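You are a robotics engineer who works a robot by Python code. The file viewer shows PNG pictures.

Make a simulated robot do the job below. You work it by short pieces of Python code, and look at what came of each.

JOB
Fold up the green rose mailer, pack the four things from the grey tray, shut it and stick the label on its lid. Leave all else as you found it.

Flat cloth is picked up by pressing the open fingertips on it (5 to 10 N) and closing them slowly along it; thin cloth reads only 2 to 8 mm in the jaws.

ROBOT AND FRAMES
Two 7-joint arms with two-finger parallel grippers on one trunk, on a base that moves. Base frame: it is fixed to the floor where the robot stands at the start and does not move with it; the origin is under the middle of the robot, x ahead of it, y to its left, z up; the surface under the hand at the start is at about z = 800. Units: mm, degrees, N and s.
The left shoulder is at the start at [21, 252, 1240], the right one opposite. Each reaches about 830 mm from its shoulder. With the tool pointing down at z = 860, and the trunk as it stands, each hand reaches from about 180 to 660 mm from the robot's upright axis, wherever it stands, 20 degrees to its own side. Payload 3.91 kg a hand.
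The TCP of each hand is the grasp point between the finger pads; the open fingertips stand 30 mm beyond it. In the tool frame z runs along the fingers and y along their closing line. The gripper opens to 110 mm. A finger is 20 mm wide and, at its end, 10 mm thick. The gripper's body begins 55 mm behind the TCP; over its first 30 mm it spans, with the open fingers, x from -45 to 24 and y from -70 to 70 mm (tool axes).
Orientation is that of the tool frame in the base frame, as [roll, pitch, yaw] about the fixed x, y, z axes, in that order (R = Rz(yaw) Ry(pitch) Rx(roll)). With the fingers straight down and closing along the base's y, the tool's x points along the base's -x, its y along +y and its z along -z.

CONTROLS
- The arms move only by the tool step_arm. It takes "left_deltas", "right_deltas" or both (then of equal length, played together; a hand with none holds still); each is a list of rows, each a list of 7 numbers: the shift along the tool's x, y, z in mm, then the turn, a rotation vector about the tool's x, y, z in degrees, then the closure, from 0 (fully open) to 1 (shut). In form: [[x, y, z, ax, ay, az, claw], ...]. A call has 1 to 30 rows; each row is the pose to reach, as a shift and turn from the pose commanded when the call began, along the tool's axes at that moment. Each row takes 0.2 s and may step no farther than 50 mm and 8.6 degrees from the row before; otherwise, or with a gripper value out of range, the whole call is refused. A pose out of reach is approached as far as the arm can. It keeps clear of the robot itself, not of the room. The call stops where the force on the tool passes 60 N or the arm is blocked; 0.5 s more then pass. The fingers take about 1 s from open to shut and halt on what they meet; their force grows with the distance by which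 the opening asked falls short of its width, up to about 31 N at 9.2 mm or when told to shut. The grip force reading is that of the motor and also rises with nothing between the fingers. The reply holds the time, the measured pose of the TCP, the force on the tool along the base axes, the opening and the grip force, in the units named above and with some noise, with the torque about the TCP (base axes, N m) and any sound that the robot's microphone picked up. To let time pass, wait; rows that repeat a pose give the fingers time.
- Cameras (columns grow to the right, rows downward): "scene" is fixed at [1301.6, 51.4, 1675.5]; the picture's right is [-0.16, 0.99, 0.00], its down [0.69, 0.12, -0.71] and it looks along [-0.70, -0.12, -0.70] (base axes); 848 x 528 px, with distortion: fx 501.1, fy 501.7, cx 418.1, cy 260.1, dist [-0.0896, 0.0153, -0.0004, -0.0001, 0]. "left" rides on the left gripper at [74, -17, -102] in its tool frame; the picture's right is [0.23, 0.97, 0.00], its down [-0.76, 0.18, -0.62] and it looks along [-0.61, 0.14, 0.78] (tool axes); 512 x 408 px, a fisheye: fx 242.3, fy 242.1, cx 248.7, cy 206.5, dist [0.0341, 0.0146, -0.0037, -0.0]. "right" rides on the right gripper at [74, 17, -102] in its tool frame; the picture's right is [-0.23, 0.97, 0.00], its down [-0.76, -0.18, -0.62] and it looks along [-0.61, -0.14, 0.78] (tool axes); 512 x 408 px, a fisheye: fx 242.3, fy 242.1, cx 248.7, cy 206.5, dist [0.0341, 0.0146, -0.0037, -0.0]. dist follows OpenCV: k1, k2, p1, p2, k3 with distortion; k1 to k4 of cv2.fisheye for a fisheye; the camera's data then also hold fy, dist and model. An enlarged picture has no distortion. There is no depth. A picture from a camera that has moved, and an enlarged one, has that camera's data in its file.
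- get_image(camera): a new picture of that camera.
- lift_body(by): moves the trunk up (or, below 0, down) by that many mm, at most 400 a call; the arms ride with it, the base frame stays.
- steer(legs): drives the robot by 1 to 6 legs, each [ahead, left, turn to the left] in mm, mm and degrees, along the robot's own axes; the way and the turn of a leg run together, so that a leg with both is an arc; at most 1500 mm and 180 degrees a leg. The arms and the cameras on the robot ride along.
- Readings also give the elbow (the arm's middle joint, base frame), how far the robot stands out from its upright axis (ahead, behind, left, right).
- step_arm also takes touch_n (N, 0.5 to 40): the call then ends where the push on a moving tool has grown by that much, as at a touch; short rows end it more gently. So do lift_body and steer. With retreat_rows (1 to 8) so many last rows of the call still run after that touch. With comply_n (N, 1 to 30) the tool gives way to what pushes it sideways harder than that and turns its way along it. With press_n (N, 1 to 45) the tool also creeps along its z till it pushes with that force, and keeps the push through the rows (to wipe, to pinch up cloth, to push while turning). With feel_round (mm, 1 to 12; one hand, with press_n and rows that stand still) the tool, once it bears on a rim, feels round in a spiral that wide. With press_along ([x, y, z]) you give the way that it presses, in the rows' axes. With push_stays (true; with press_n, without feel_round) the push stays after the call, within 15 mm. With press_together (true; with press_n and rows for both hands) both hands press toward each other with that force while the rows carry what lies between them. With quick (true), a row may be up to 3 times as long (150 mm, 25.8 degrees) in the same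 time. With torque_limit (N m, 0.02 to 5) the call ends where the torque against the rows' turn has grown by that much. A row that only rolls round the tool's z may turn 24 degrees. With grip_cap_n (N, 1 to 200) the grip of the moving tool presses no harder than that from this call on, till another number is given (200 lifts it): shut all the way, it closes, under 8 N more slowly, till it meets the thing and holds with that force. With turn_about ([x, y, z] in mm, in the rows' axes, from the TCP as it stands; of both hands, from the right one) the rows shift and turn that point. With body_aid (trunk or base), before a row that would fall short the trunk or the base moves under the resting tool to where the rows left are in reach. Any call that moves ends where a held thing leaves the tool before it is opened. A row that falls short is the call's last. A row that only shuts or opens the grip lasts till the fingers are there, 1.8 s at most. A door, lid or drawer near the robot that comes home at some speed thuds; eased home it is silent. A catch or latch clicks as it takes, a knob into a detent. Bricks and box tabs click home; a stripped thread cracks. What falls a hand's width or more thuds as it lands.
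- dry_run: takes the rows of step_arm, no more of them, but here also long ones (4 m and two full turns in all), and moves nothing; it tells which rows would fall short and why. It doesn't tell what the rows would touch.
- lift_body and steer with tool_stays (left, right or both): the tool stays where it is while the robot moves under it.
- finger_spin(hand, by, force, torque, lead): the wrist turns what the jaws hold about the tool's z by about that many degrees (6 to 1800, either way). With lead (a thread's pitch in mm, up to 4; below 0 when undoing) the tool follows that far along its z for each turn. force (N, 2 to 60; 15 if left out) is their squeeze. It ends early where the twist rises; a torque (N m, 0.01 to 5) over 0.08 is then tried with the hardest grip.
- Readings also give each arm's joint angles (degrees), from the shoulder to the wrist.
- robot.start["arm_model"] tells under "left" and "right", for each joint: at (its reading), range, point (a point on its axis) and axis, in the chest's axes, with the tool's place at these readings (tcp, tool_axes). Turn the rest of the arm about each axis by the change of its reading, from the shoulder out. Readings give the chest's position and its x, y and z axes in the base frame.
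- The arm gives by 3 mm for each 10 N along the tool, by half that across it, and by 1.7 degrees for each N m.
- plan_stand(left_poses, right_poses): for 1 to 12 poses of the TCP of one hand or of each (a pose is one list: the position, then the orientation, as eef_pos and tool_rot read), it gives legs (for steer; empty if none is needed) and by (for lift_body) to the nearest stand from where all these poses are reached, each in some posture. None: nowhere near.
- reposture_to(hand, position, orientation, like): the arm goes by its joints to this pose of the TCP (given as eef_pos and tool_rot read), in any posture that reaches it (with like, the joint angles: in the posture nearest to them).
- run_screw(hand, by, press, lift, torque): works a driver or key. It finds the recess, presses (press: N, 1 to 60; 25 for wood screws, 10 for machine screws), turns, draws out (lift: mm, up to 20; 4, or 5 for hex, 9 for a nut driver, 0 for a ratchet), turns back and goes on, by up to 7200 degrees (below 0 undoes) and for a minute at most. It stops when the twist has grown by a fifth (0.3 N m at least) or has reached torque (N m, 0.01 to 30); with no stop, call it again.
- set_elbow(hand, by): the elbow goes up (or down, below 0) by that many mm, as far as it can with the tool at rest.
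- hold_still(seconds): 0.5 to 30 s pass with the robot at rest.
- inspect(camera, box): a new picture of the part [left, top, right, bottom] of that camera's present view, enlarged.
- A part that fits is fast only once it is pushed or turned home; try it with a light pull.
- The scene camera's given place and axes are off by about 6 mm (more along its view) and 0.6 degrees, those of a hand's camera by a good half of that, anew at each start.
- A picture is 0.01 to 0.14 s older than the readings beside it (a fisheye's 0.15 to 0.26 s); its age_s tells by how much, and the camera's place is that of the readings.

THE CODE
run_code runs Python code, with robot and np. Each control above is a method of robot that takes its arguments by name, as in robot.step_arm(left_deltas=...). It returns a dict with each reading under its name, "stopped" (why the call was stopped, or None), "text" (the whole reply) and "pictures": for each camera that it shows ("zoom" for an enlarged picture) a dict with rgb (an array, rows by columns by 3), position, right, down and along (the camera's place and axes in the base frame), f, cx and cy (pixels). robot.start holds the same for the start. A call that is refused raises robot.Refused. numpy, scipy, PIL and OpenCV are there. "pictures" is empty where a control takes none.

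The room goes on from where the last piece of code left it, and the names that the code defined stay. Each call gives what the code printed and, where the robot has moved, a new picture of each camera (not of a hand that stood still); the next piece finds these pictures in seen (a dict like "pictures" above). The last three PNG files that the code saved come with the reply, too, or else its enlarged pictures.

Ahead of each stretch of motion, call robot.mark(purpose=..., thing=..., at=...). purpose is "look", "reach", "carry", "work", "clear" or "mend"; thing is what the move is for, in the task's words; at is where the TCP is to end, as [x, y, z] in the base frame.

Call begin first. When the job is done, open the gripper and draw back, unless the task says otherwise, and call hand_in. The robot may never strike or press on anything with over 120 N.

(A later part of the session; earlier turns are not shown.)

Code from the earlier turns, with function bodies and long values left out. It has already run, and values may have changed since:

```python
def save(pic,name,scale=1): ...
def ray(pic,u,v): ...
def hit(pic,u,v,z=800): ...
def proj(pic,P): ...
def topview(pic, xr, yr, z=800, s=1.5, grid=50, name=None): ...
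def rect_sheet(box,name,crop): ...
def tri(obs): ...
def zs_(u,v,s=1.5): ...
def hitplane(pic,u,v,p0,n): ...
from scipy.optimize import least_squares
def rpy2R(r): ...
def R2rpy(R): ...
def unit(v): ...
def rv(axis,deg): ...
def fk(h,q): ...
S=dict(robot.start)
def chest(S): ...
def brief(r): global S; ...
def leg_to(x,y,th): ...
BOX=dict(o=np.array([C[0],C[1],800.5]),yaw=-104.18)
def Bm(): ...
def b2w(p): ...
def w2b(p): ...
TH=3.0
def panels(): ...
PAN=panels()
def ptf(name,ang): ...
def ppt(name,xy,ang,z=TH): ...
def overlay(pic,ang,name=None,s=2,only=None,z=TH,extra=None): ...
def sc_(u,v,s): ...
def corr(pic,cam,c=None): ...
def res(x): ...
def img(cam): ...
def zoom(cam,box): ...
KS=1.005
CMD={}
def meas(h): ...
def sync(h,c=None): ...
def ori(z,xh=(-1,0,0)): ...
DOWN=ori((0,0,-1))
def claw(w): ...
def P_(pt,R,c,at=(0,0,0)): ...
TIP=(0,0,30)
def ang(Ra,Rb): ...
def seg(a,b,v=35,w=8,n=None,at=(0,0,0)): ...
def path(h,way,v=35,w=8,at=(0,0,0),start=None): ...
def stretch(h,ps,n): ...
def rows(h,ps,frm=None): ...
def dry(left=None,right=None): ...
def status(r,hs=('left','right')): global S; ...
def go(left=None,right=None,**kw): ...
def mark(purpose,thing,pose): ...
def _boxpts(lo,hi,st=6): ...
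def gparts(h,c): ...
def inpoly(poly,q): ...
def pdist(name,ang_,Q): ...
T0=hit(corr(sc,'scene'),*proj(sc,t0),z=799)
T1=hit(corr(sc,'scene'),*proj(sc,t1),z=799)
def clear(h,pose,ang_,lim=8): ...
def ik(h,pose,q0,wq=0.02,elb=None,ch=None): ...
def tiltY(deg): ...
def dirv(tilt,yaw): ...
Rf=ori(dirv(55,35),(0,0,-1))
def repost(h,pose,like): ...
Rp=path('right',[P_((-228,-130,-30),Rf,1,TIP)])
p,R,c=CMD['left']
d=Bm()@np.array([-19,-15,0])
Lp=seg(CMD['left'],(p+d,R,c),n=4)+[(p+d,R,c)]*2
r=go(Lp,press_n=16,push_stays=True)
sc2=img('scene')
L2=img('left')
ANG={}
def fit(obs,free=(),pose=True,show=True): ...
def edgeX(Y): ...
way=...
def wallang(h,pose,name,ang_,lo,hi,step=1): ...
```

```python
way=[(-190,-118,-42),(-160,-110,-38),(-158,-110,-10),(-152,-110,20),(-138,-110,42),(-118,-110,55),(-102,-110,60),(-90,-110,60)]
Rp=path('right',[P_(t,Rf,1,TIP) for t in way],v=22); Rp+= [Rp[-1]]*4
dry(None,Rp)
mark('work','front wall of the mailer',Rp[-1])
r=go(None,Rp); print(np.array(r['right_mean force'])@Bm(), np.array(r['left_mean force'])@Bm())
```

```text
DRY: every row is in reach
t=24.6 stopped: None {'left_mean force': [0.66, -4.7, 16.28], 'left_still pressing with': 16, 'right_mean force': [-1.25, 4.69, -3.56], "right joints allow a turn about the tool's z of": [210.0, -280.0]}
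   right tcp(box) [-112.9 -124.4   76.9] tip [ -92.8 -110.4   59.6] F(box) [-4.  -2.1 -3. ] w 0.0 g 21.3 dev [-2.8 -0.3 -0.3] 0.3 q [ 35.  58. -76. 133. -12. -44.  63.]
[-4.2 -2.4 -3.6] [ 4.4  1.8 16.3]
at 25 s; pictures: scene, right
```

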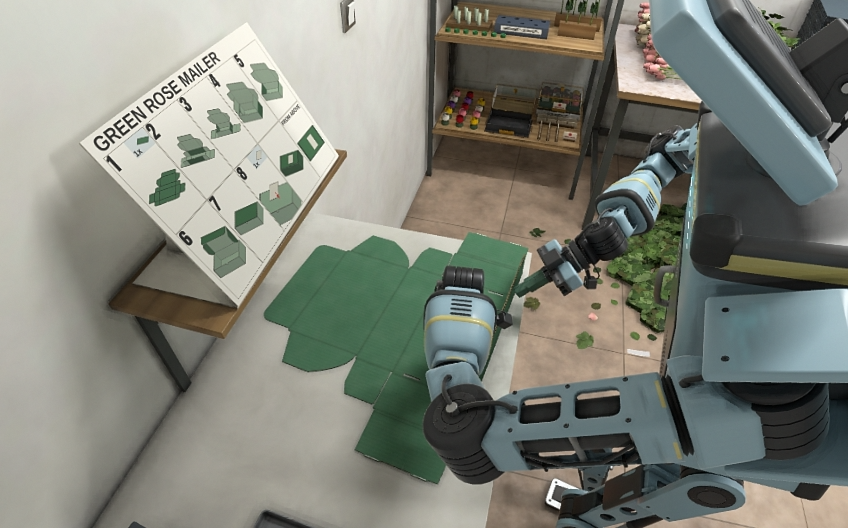

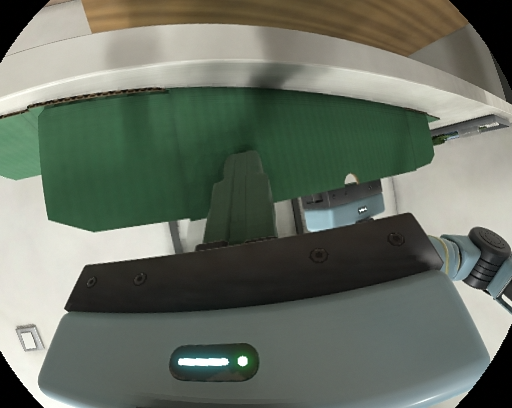

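```python
way=[(-80,-110,59),(-71,-110,56)]
for t in way: print(wallang('right',P_(t,Rf,1,TIP),'front',{},-1,150))
Rp=path('right',[P_(t,Rf,1,TIP) for t in way],v=12); Rp+=[Rp[-1]]*3
r=go(None,Rp); print(np.array(r['right_mean force'])@Bm())
Ra=img('right')
Rp=path('right',[P_((-100,-112,62),Rf,1,TIP),P_((-140,-118,64),Rf,1,TIP)],v=20); Rp+=[Rp[-1]]*2
r=go(None,Rp); print(np.array(r['right_mean force'])@Bm())
Rb_=img('right')
overlay(Ra,{'front':112},'z1.png',2.5,only=['front','feR','feL'],z=0); overlay(Rb_,{'front':85},'z2.png',2.5,only=['front','feR','feL'],z=0);
```

```text
107
115
t=25.7 stopped: None {'left_mean force': [0.35, -5.01, 16.05], 'left_still pressing with': 16, 'right_mean force': [-1.92, 4.55, 0.45], "right joints allow a turn about the tool's z of": [210.0, -290.0]}
   right tcp(box) [ -93.6 -123.1   74.4] tip [ -73.4 -109.    57.3] F(box) [-4.5 -2.7  0.4] w 0.0 g 21.0 dev [-2.5  1.   1.2] 0.2 q [ 37.  57. -76. 130. -10. -42.  62.]
[-3.9 -3.   0.5]
t=27.2 stopped: None {'left_mean force': [0.12, -4.28, 16.53], 'left_still pressing with': 16, 'right_mean force': [-0.49, 0.66, -0.46], "right joints allow a turn about the tool's z of": [210.0, -280.0]}
   right tcp(box) [-158.4 -132.9   82. ] tip [-138.2 -118.7   64.9] F(box) [ 1.5  0.2 -0.4] w 0.0 g 21.1 dev [ 1.7 -0.8  0.8] 0.2 q [ 28.  62. -77. 139. -22. -46.  67.]
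[-0.5 -0.6 -0.5]
at 27 s; pictures: scene, right, z1.png, z2.png
```

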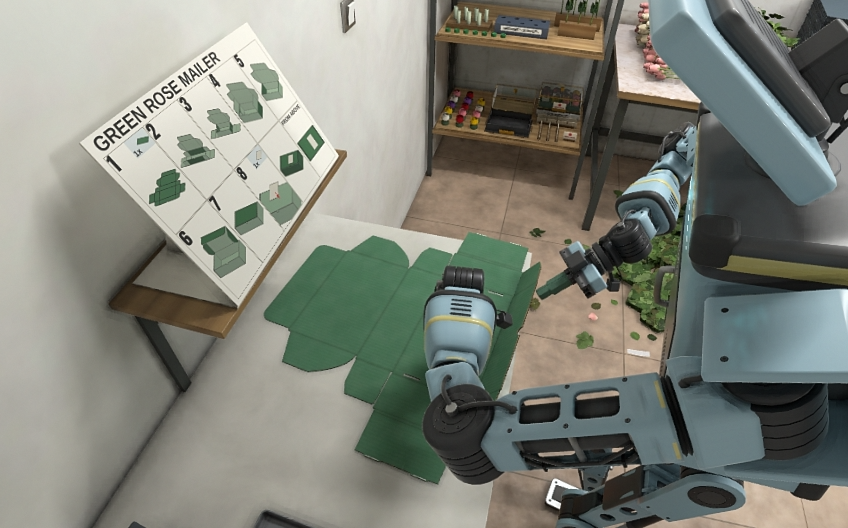

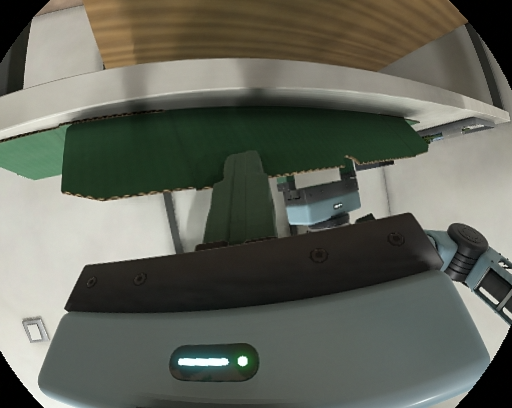

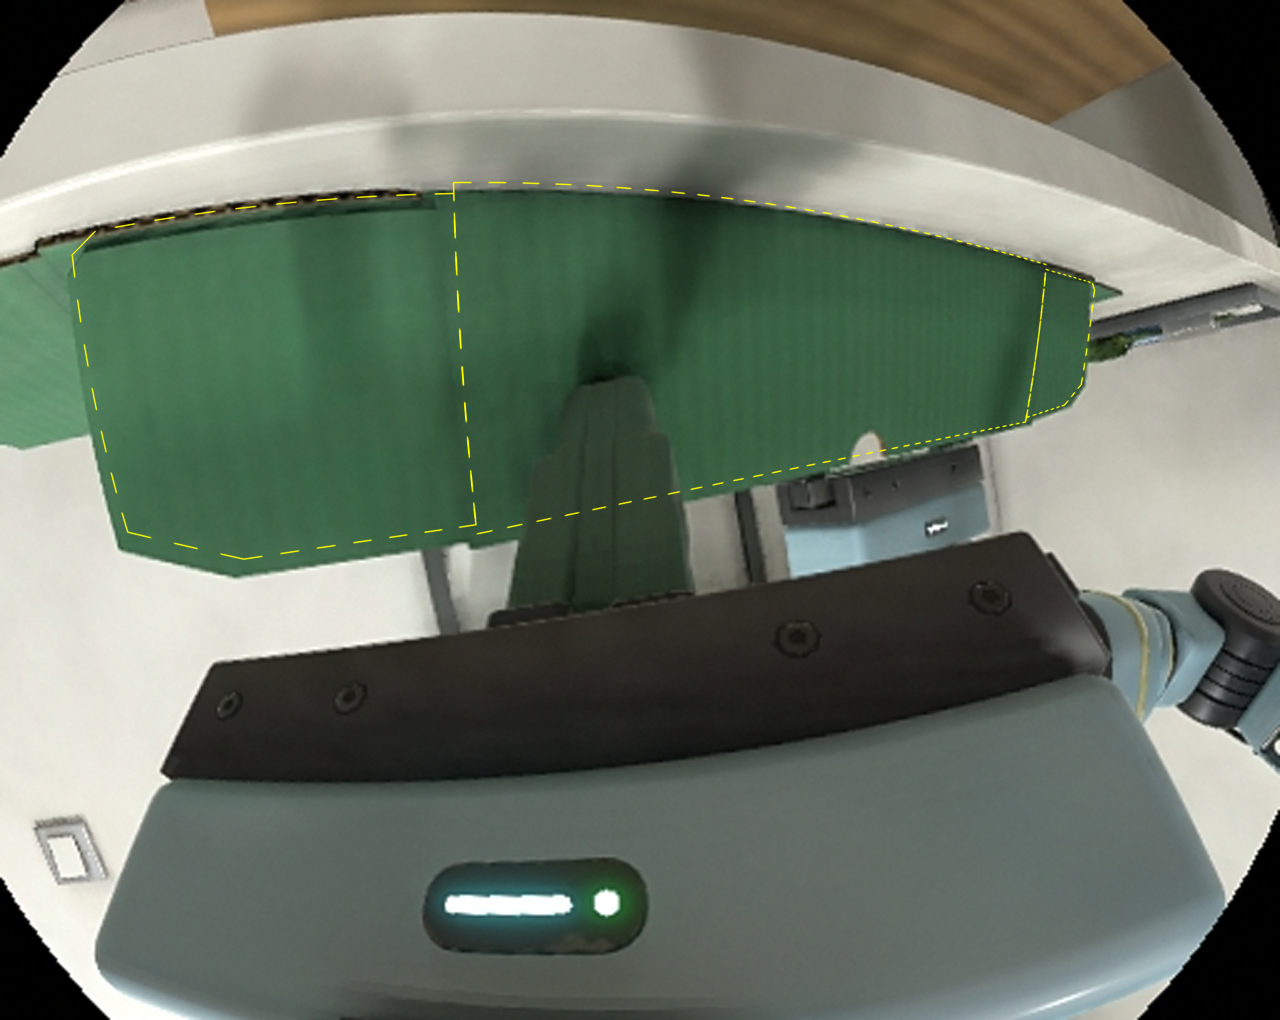

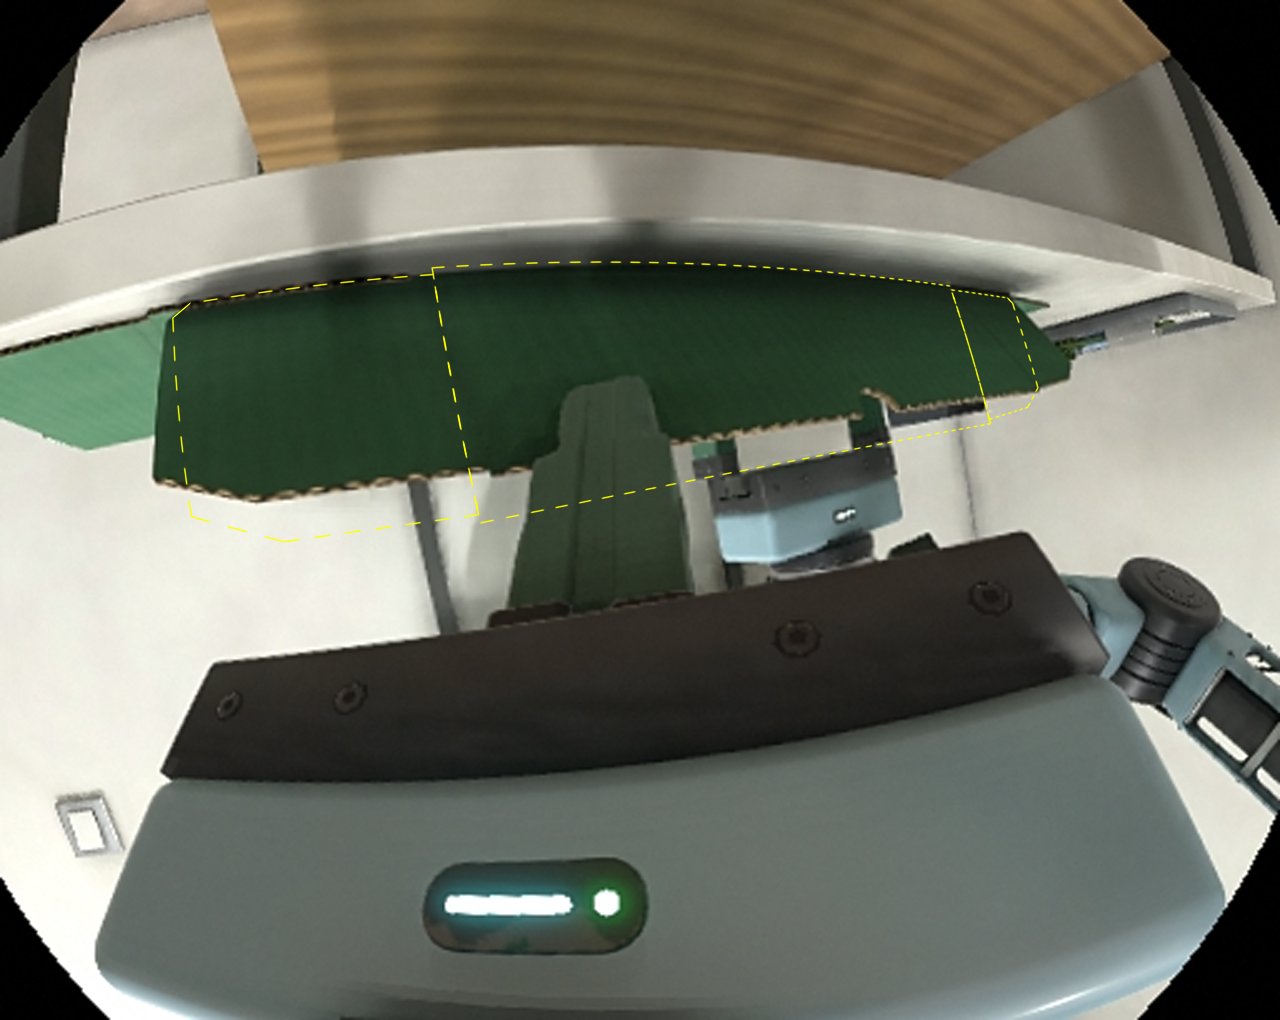

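```python
ANG['front']=110
fit([(Ra,'feR',(-153,-226.5),sc_(118,548,2.5),0),(Ra,'feR',(-165,-201.5),sc_(238,577,2.5),0),(Ra,'front',(-171,-144.5),sc_(470,548,2.5),0)],free=['front'],pose=False)
ANG['front']=65
fit([(Rb_,'feR',(-153,-226.5),sc_(154,478,2.5),0),(Rb_,'feR',(-165,-201.5),sc_(255,496,2.5),0),(Rb_,'feL',(-153,226.5),sc_(1071,368,2.5),0)],free=['front'],pose=False)
r=robot.hold_still(seconds=1.5); status(r); print(np.array(r['right_mean force'])@Bm())
Zs=zoom('scene',[470,220,590,400]); overlay(Zs,ANG,'z1.png',2)
Lc=img('left'); overlay(Lc,ANG,'z2.png',2.5)
print(wallang('right',(*meas('right'),1),'front',{},-1,150))
```

```text
shift [ 0. -0.] dyaw 0.00 {'front': np.float64(105.7)} res mm [1.6 1.4 4.2]
shift [-0. -0.] dyaw 0.00 {'front': np.float64(60.4)} res mm [1.9 2.1 1.1]
t=28.7 stopped: None {'left_mean force': [0.25, -4.29, 15.96], 'left_still pressing with': 16, 'right_mean force': [0.05, 0.37, -0.35]}
   left tcp(box) [-15.3  62.4  32. ] tip [-15.   62.4   2. ] F(box) [ 4.6  1.5 15.9] w 109.7 g 0.0 dev [ 3.2 -1.5 -1.1] 0.6 q [ 72.  18. -88.  90.  61. -82.  74.]
   right tcp(box) [-158.6 -132.9   81.9] tip [-138.4 -118.8   64.7] F(box) [-0.5 -0.1 -0.7] w 0.0 g 21.0 dev [ 1.5 -0.8  0.7] 0.1 q [ 28.  62. -77. 139. -22. -46.  67.]
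[-0.4 -0.  -0.3]
62
at 29 s; pictures: scene, z1.png, z2.png
```

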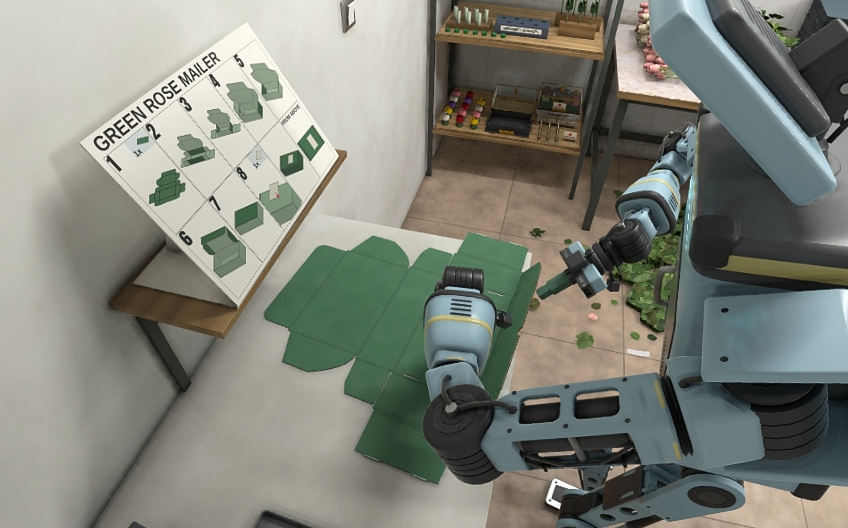

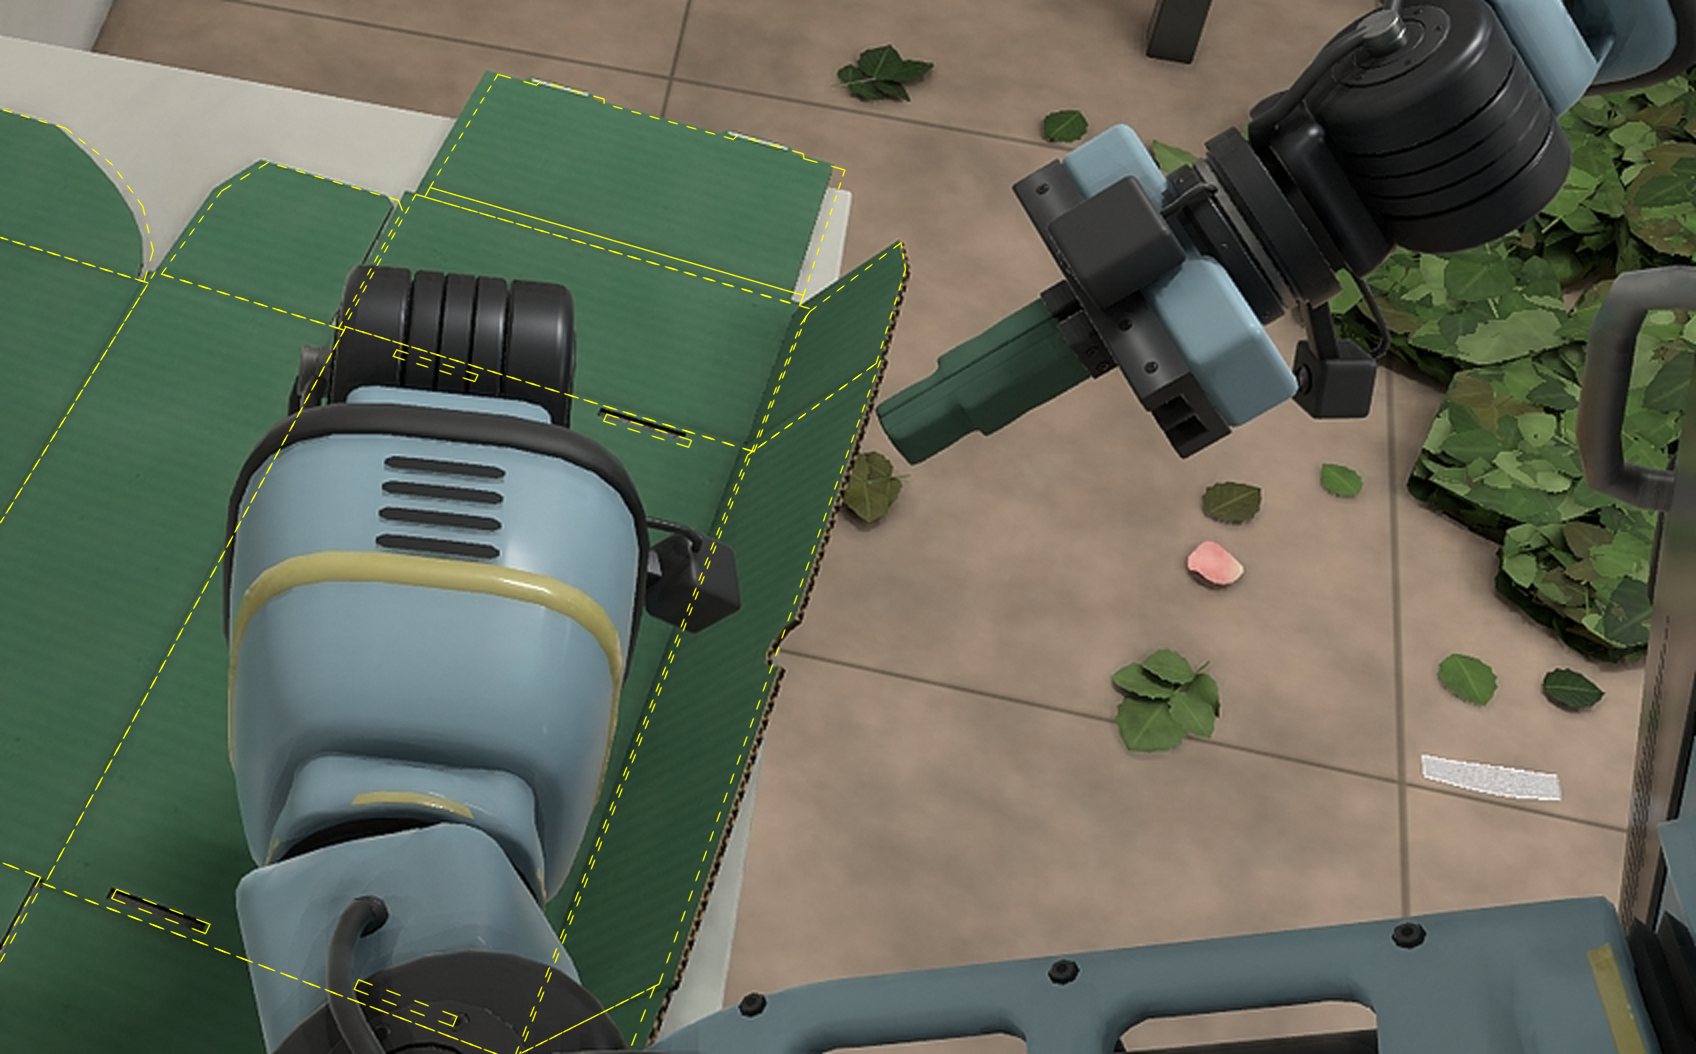

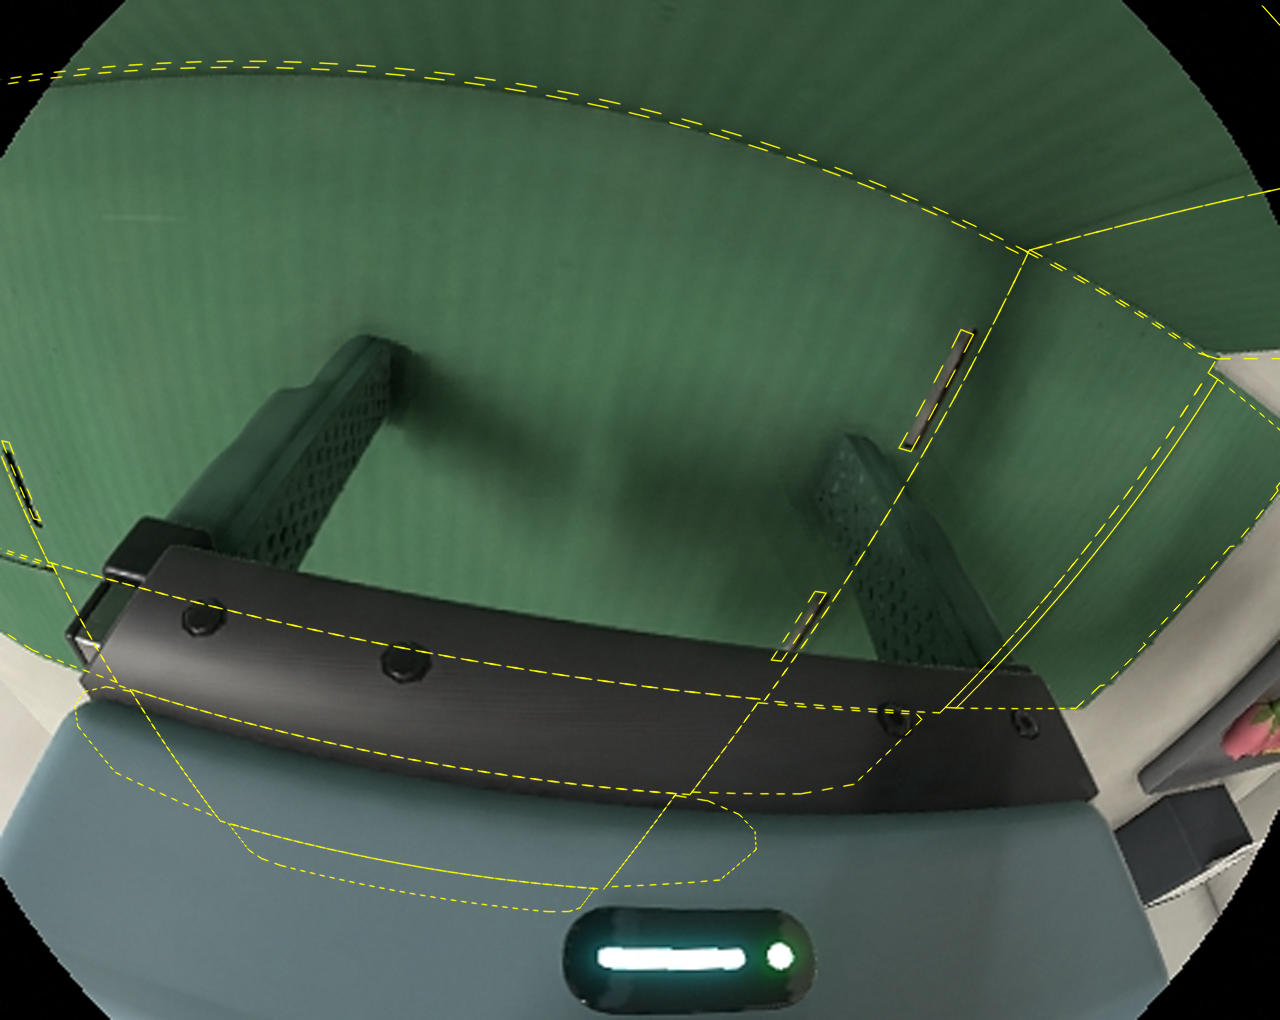

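```python
def hold(h,n=16,**kw):
    R=CMD[h][1]; al=R.T@np.array([0,0,-1.0])
    r=go(**{h:[CMD[h]]*3},press_n=n,push_stays=True,press_along=[float(v) for v in al],**kw); sync(h); return r
RH=rv([0,1,0],-10)@DOWN
sync('left')
p,R,c=CMD['left']
# commanded pose lies ~5 mm under the measured one while it presses
CMD['left']=(p-np.array([0,0,4.8]),R,c)
Lp=path('left',[P_((-13,60,13),DOWN,0,TIP),P_((6,48,13),RH,0,TIP),P_((6,48,8),RH,0,TIP)],v=14,w=5)
dry(Lp)
mark('reach','floor panel of the mailer',Lp[-1])
r=go(Lp); r=hold('left',18)
way=[(-118,-112,57),(-92,-110,60),(-70,-110,56),(-55,-110,47),(-44,-110,37)]
for t in way:
    q=P_(t,Rf,1,TIP); a=wallang('right',q,'front',{},-1,170); print(t,a,clear('right',q,{'front':a},10),clear('left',CMD['left'],{'front':a},10))
```

```text
DRY: every row is in reach
t=30.2 stopped: None {"left joints allow a turn about the tool's z of": [270.0, -140.0]}
   left tcp(box) [-2.  48.4 36.7] tip [ 3.  48.4  7.1] F(box) [-0.3  0.   0.4] w 109.8 g 0.0 dev [-2.8  0.4 -0.8] 0.6 q [ 73.  17. -90.  92.  52. -81.  79.]
t=31.0 stopped: None {'left_mean force': [2.63, -0.12, 11.64], 'left_still pressing with': 18, 'right_mean force': [-0.11, 0.19, -0.16], "left joints allow a turn about the tool's z of": [270.0, -140.0]}
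   left tcp(box) [-2.  49.  33.1] tip [ 3.  48.9  3.5] F(box) [-1.2  5.2 19.8] w 109.8 g 0.0 dev [-2.8  1.  -4.4] 0.5 q [ 72.  17. -90.  92.  51. -80.  79.]
(-118, -112, 57) 74 ['f+-front 6', 'f--front 0'] ['f+-base 0', 'f+-TABLE 2', 'f--base 0', 'f--TABLE 2']
(-92, -110, 60) 96 ['f+-front 5', 'f--front 0'] ['f+-base 0', 'f+-TABLE 2', 'f--base 0', 'f--TABLE 2']
(-70, -110, 56) 115 ['f+-front 5', 'f--front 0'] ['f+-base 0', 'f+-TABLE 2', 'f--base 0', 'f--TABLE 2']
(-55, -110, 47) 134 ['f+-front 4', 'f--front 0'] ['f+-base 0', 'f+-TABLE 2', 'f--base 0', 'f--TABLE 2']
(-44, -110, 37) 150 ['f+-front 3', 'f--front 0'] ['f+-base 0', 'f+-front 0', 'f+-TABLE 2', 'f--base 0', 'f--front 0', 'f--TABLE 2']
at 31 s; pictures: scene, left
```

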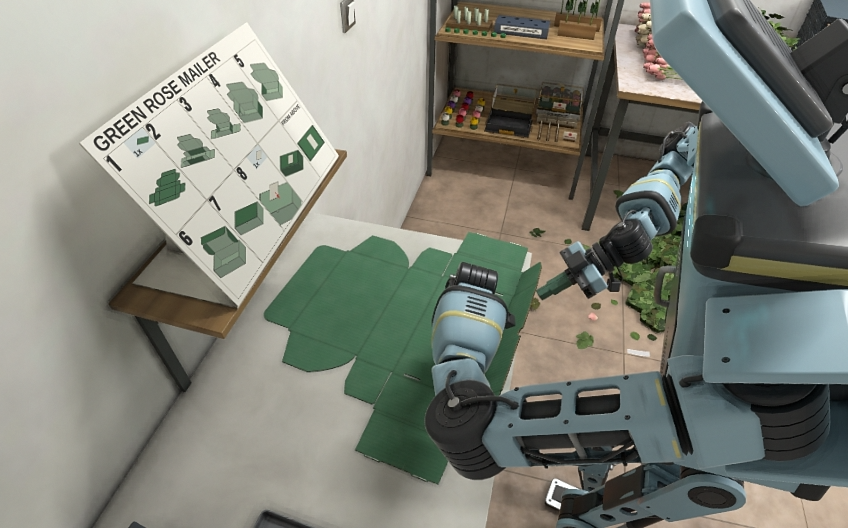

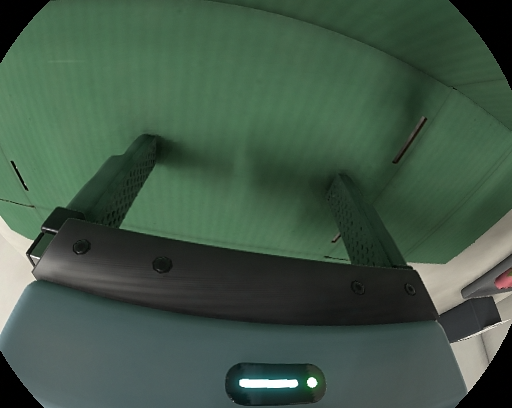

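```python
way=[(-118,-112,57),(-92,-110,60),(-70,-110,56),(-55,-110,47),(-46,-110,39)]
Rp=path('right',[P_(t,Rf,1,TIP) for t in way],v=25); Rp+=[Rp[-1]]*4
mark('work','front wall of the mailer',Rp[-1])
r=go(None,Rp); print(np.array(r['right_mean force'])@Bm())
Ra=img('right'); La=img('left'); Zs=zoom('scene',[440,220,560,400])
ANG['front']=140
overlay(Ra,ANG,'z1.png',2.5,only=['front','feR','feL'],z=0); overlay(La,ANG,'z2.png',2.5,only=['front','feR','feL','base'],z=0); overlay(Zs,ANG,'z3.png',2,z=0);
```

```text
t=33.0 stopped: None {'left_mean force': [3.86, -0.45, 17.18], 'left_still pressing with': 18, 'right_mean force': [-1.03, 6.09, 5.89], "right joints allow a turn about the tool's z of": [210.0, -290.0]}
   right tcp(box) [ -69.5 -124.    58. ] tip [ -49.3 -110.    40.8] F(box) [-6.2 -2.7  4.7] w 0.0 g 21.8 dev [-3.4  0.1  1.8] 0.1 q [ 40.  55. -76. 124.  -8. -39.  62.]
[-5.6 -2.5  5.9]
at 33 s; pictures: scene, right, z1.png, z2.png, z3.png
```

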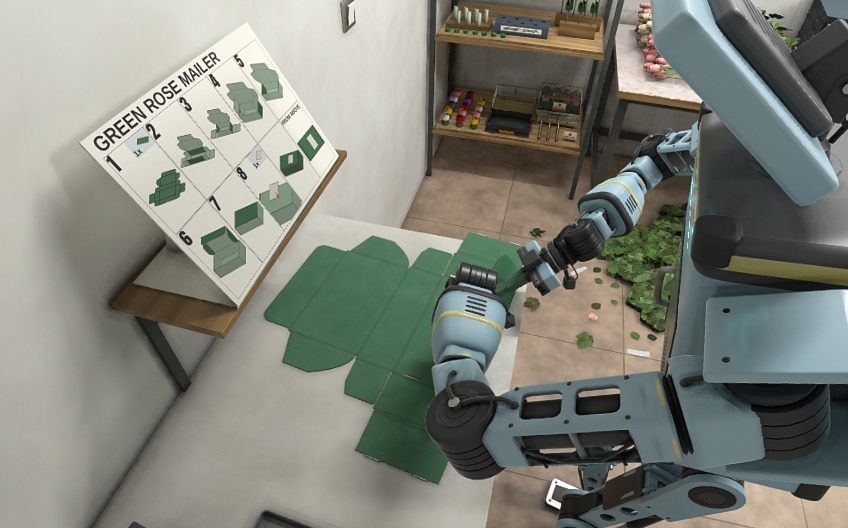

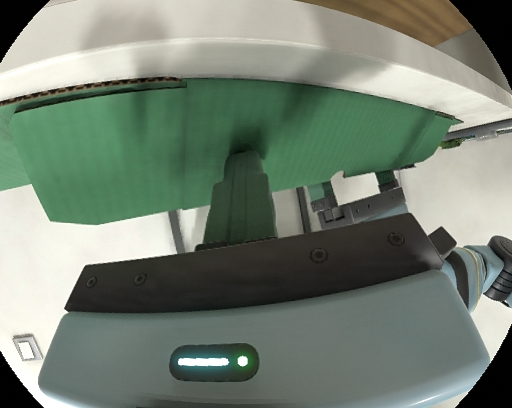

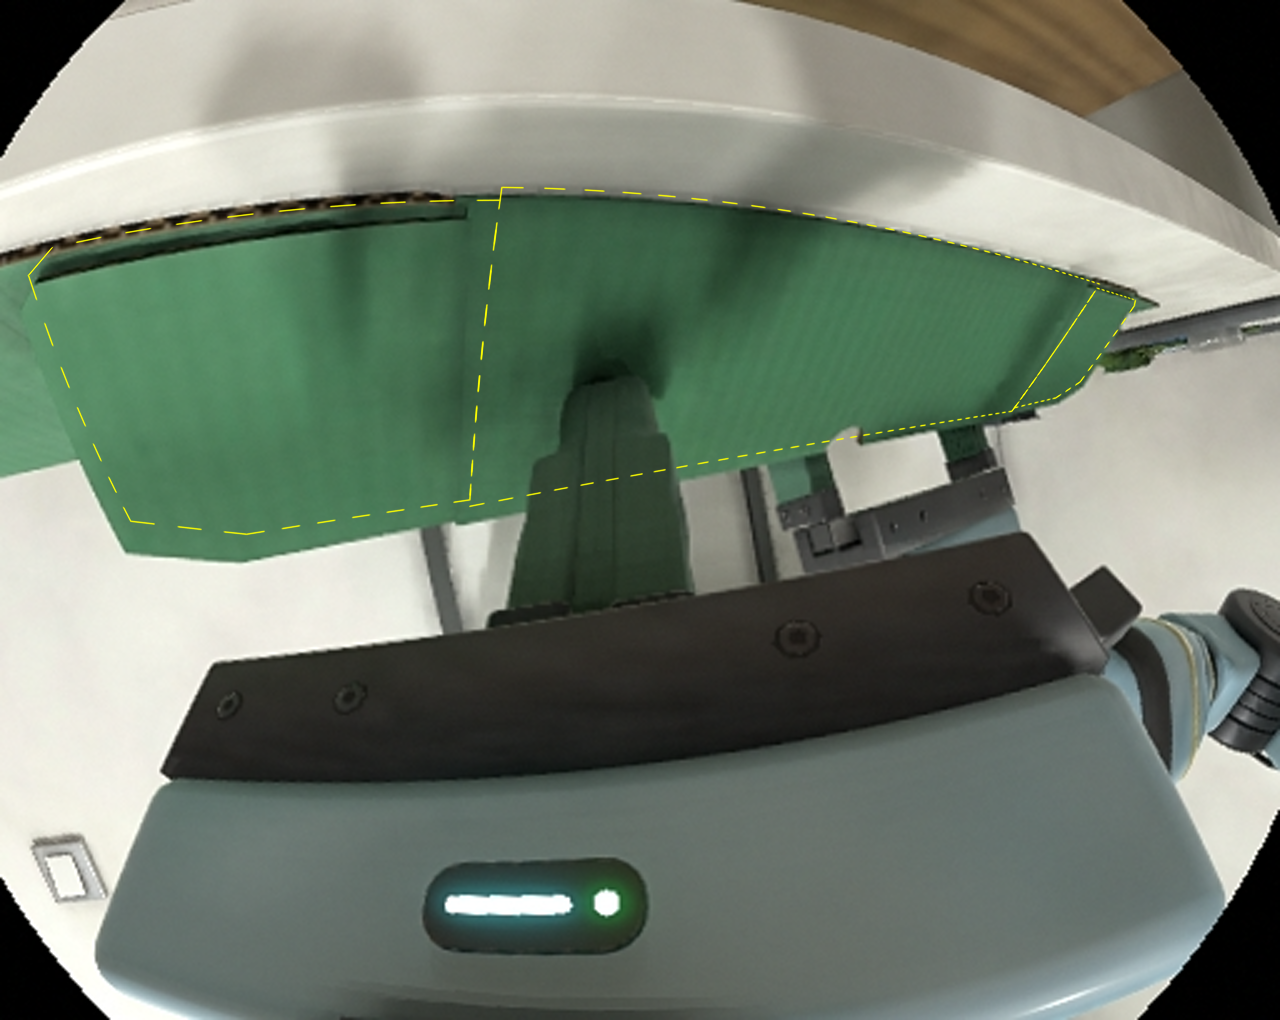

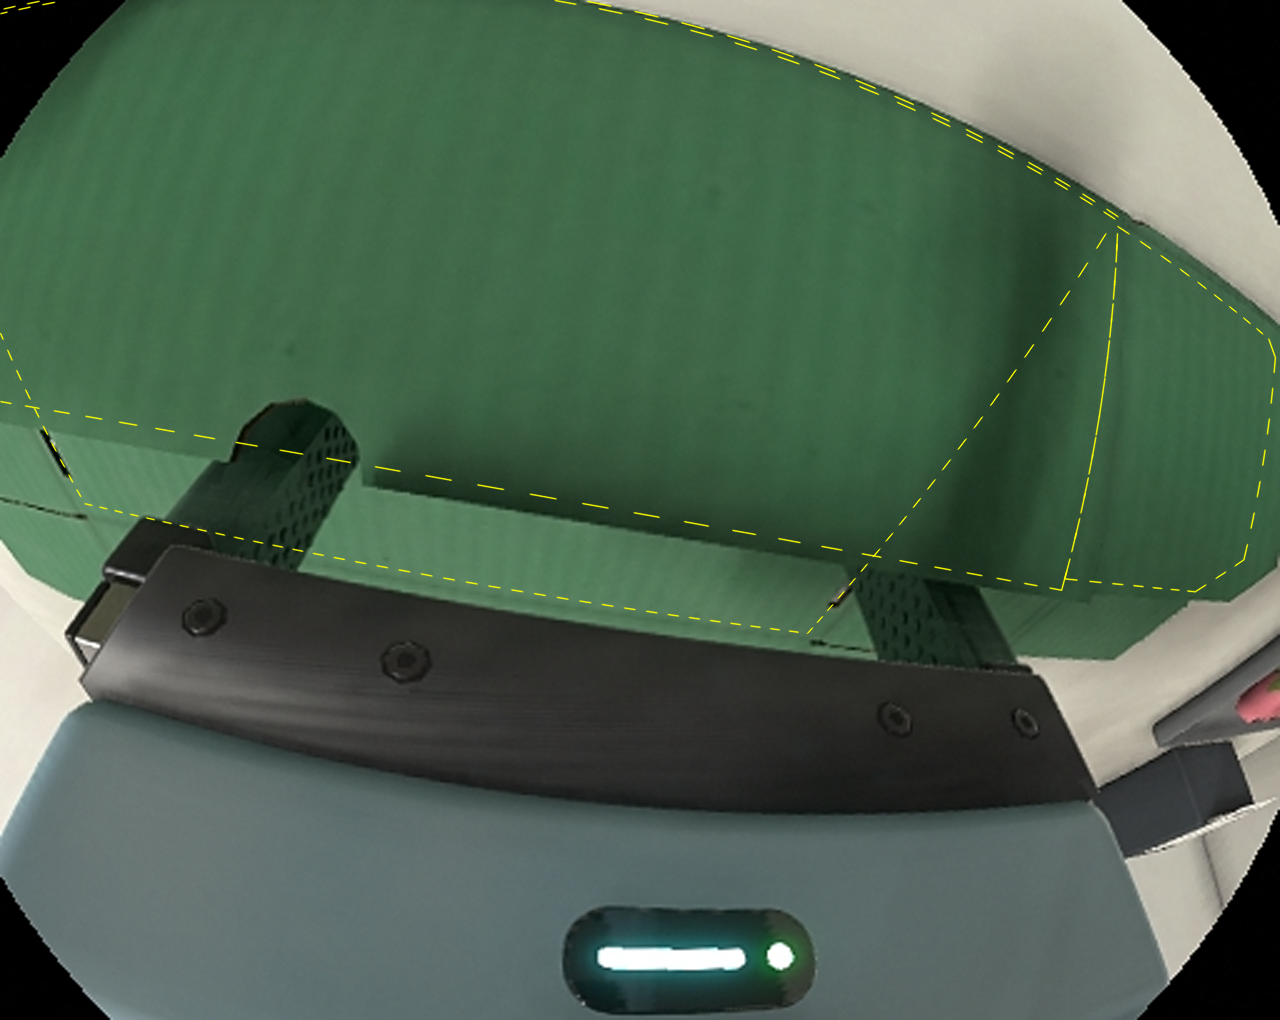

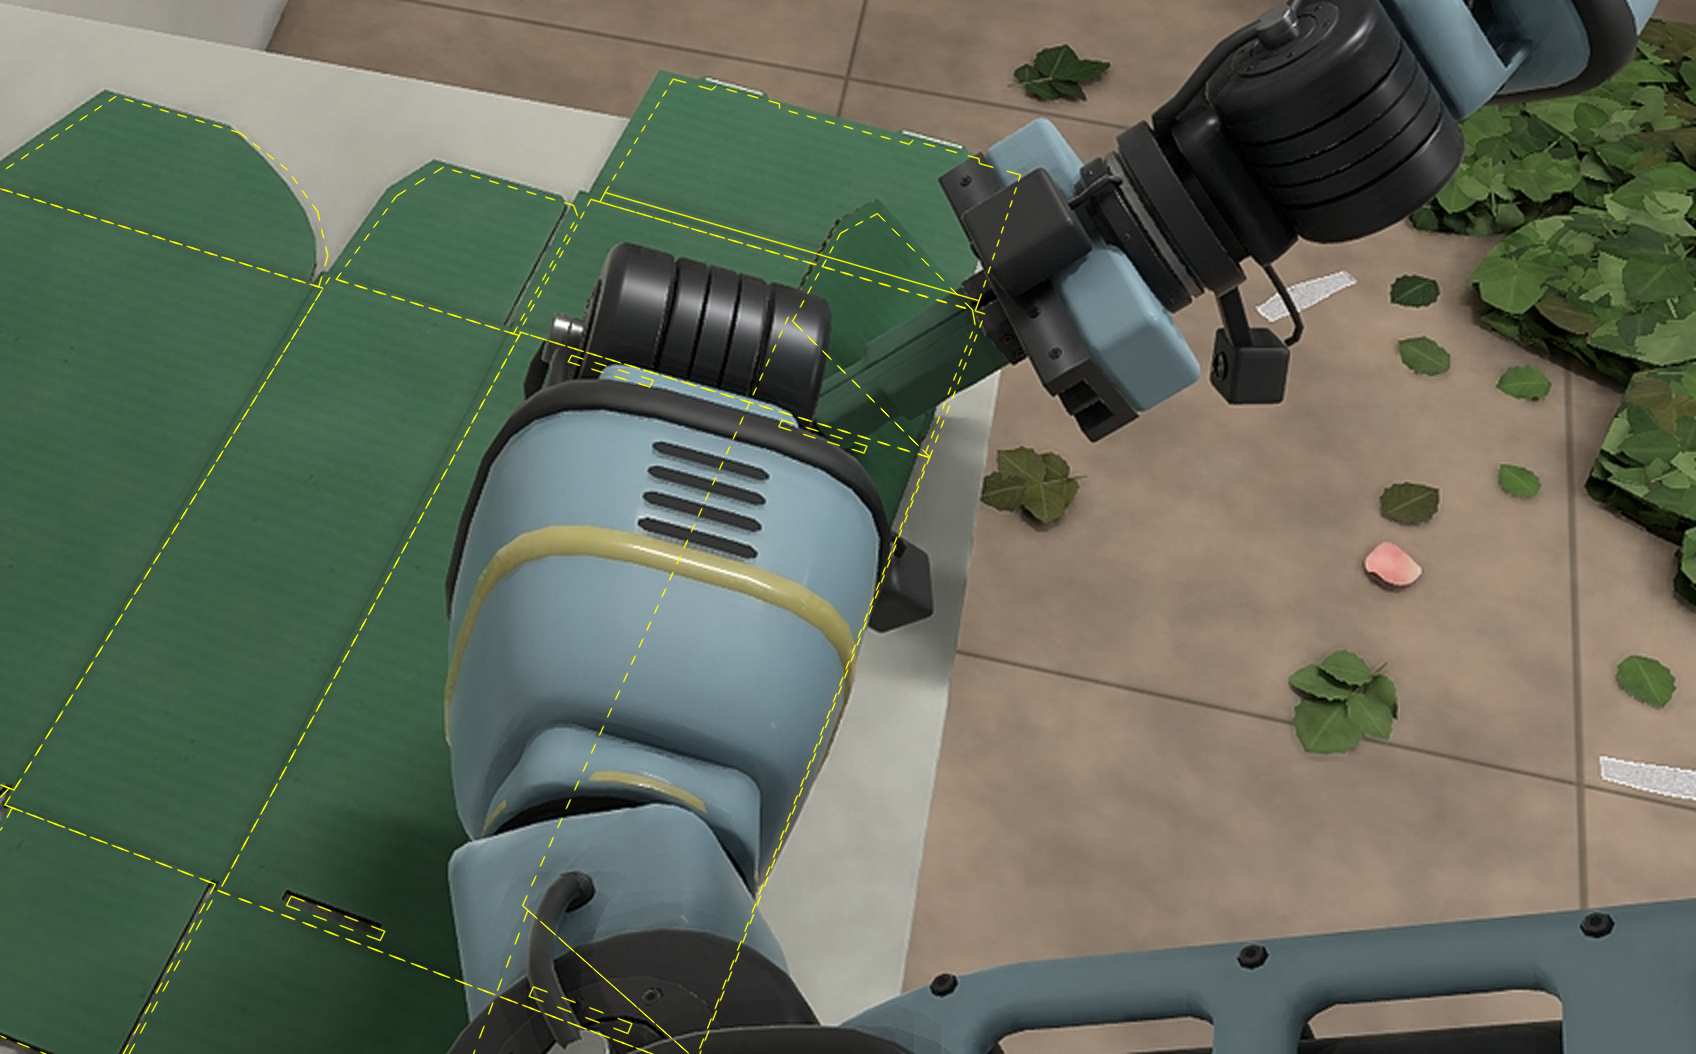

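```python
HZ=TH
def ptf(name,ang):
    par,hp,ax,_=PAN[name]
    if par is None: return np.eye(3),np.zeros(3)
    R,t=ptf(par,ang); Ri=rv([ax[0],ax[1],0],ang.get(name,0)); p=np.array([hp[0],hp[1],HZ])
    return R@Ri, R@(p-Ri@p)+t
fit([(Ra,'feR',(-153,-226.5),sc_(126,552,2.5),0),(Ra,'feR',(-165,-201.5),sc_(243,562,2.5),0),(Ra,'front',(-171,-144.5),sc_(457,524,2.5),0),
 (La,'front',(-171,144.5),sc_(1090,603,2.5),0),(La,'feL',(-165,201.5),sc_(1228,601,2.5),0),(Zs,'feR',(-153,-226.5),sc_(878,199,2),0),
 (Zs,'iR',(80.5,-322),sc_(659,70,2)),(Zs,'beR',(154.5,-226.5),sc_(434,160,2)),(Zs,'wR',(308.2,-211.5),sc_(105,90,2)),(La,'base',(87,146),sc_(815,642,2.5)),(La,'base',(87,-146),sc_(84,517,2.5))],free=['front','feR','feL'])
way=[(-62,-111,54),(-92,-114,66),(-120,-125,80),(-135,-150,105)]
Rp=path('right',[P_(t,Rf,1,TIP) for t in way],v=25)
mark('clear','front wall of the mailer',Rp[-1])
r=go(None,Rp)
Ra=img('right'); La=img('left'); Zs=zoom('scene',[440,220,560,400])
ANG['front']=85
overlay(Ra,ANG,'z1.png',2.5,only=['front','feR','feL'],z=0);  overlay(Zs,ANG,'z3.png',2);
```

```text
shift [ 1.4 -1.5] dyaw 0.87 {'front': np.float64(136.9), 'feR': np.float64(-0.9), 'feL': np.float64(-3.9)} res mm [0.6 0.2 3.  2.2 0.8 0.5 0.6 0.9 1.6 3.3 1.1]
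t=34.8 stopped: None {'left_still pressing with': 18, "right joints allow a turn about the tool's z of": [210.0, -270.0]}
   right tcp(box) [-155.6 -164.5  117.4] tip [-135.4 -150.4  100.3] F(box) [-0.8  0.5 -0.2] w 0.0 g 20.7 dev [-0.5 -0.4 -4.8] 0.2 q [ 30.  72. -73. 144. -16. -40.  67.]
at 35 s; pictures: scene, right, z1.png, z3.png
```

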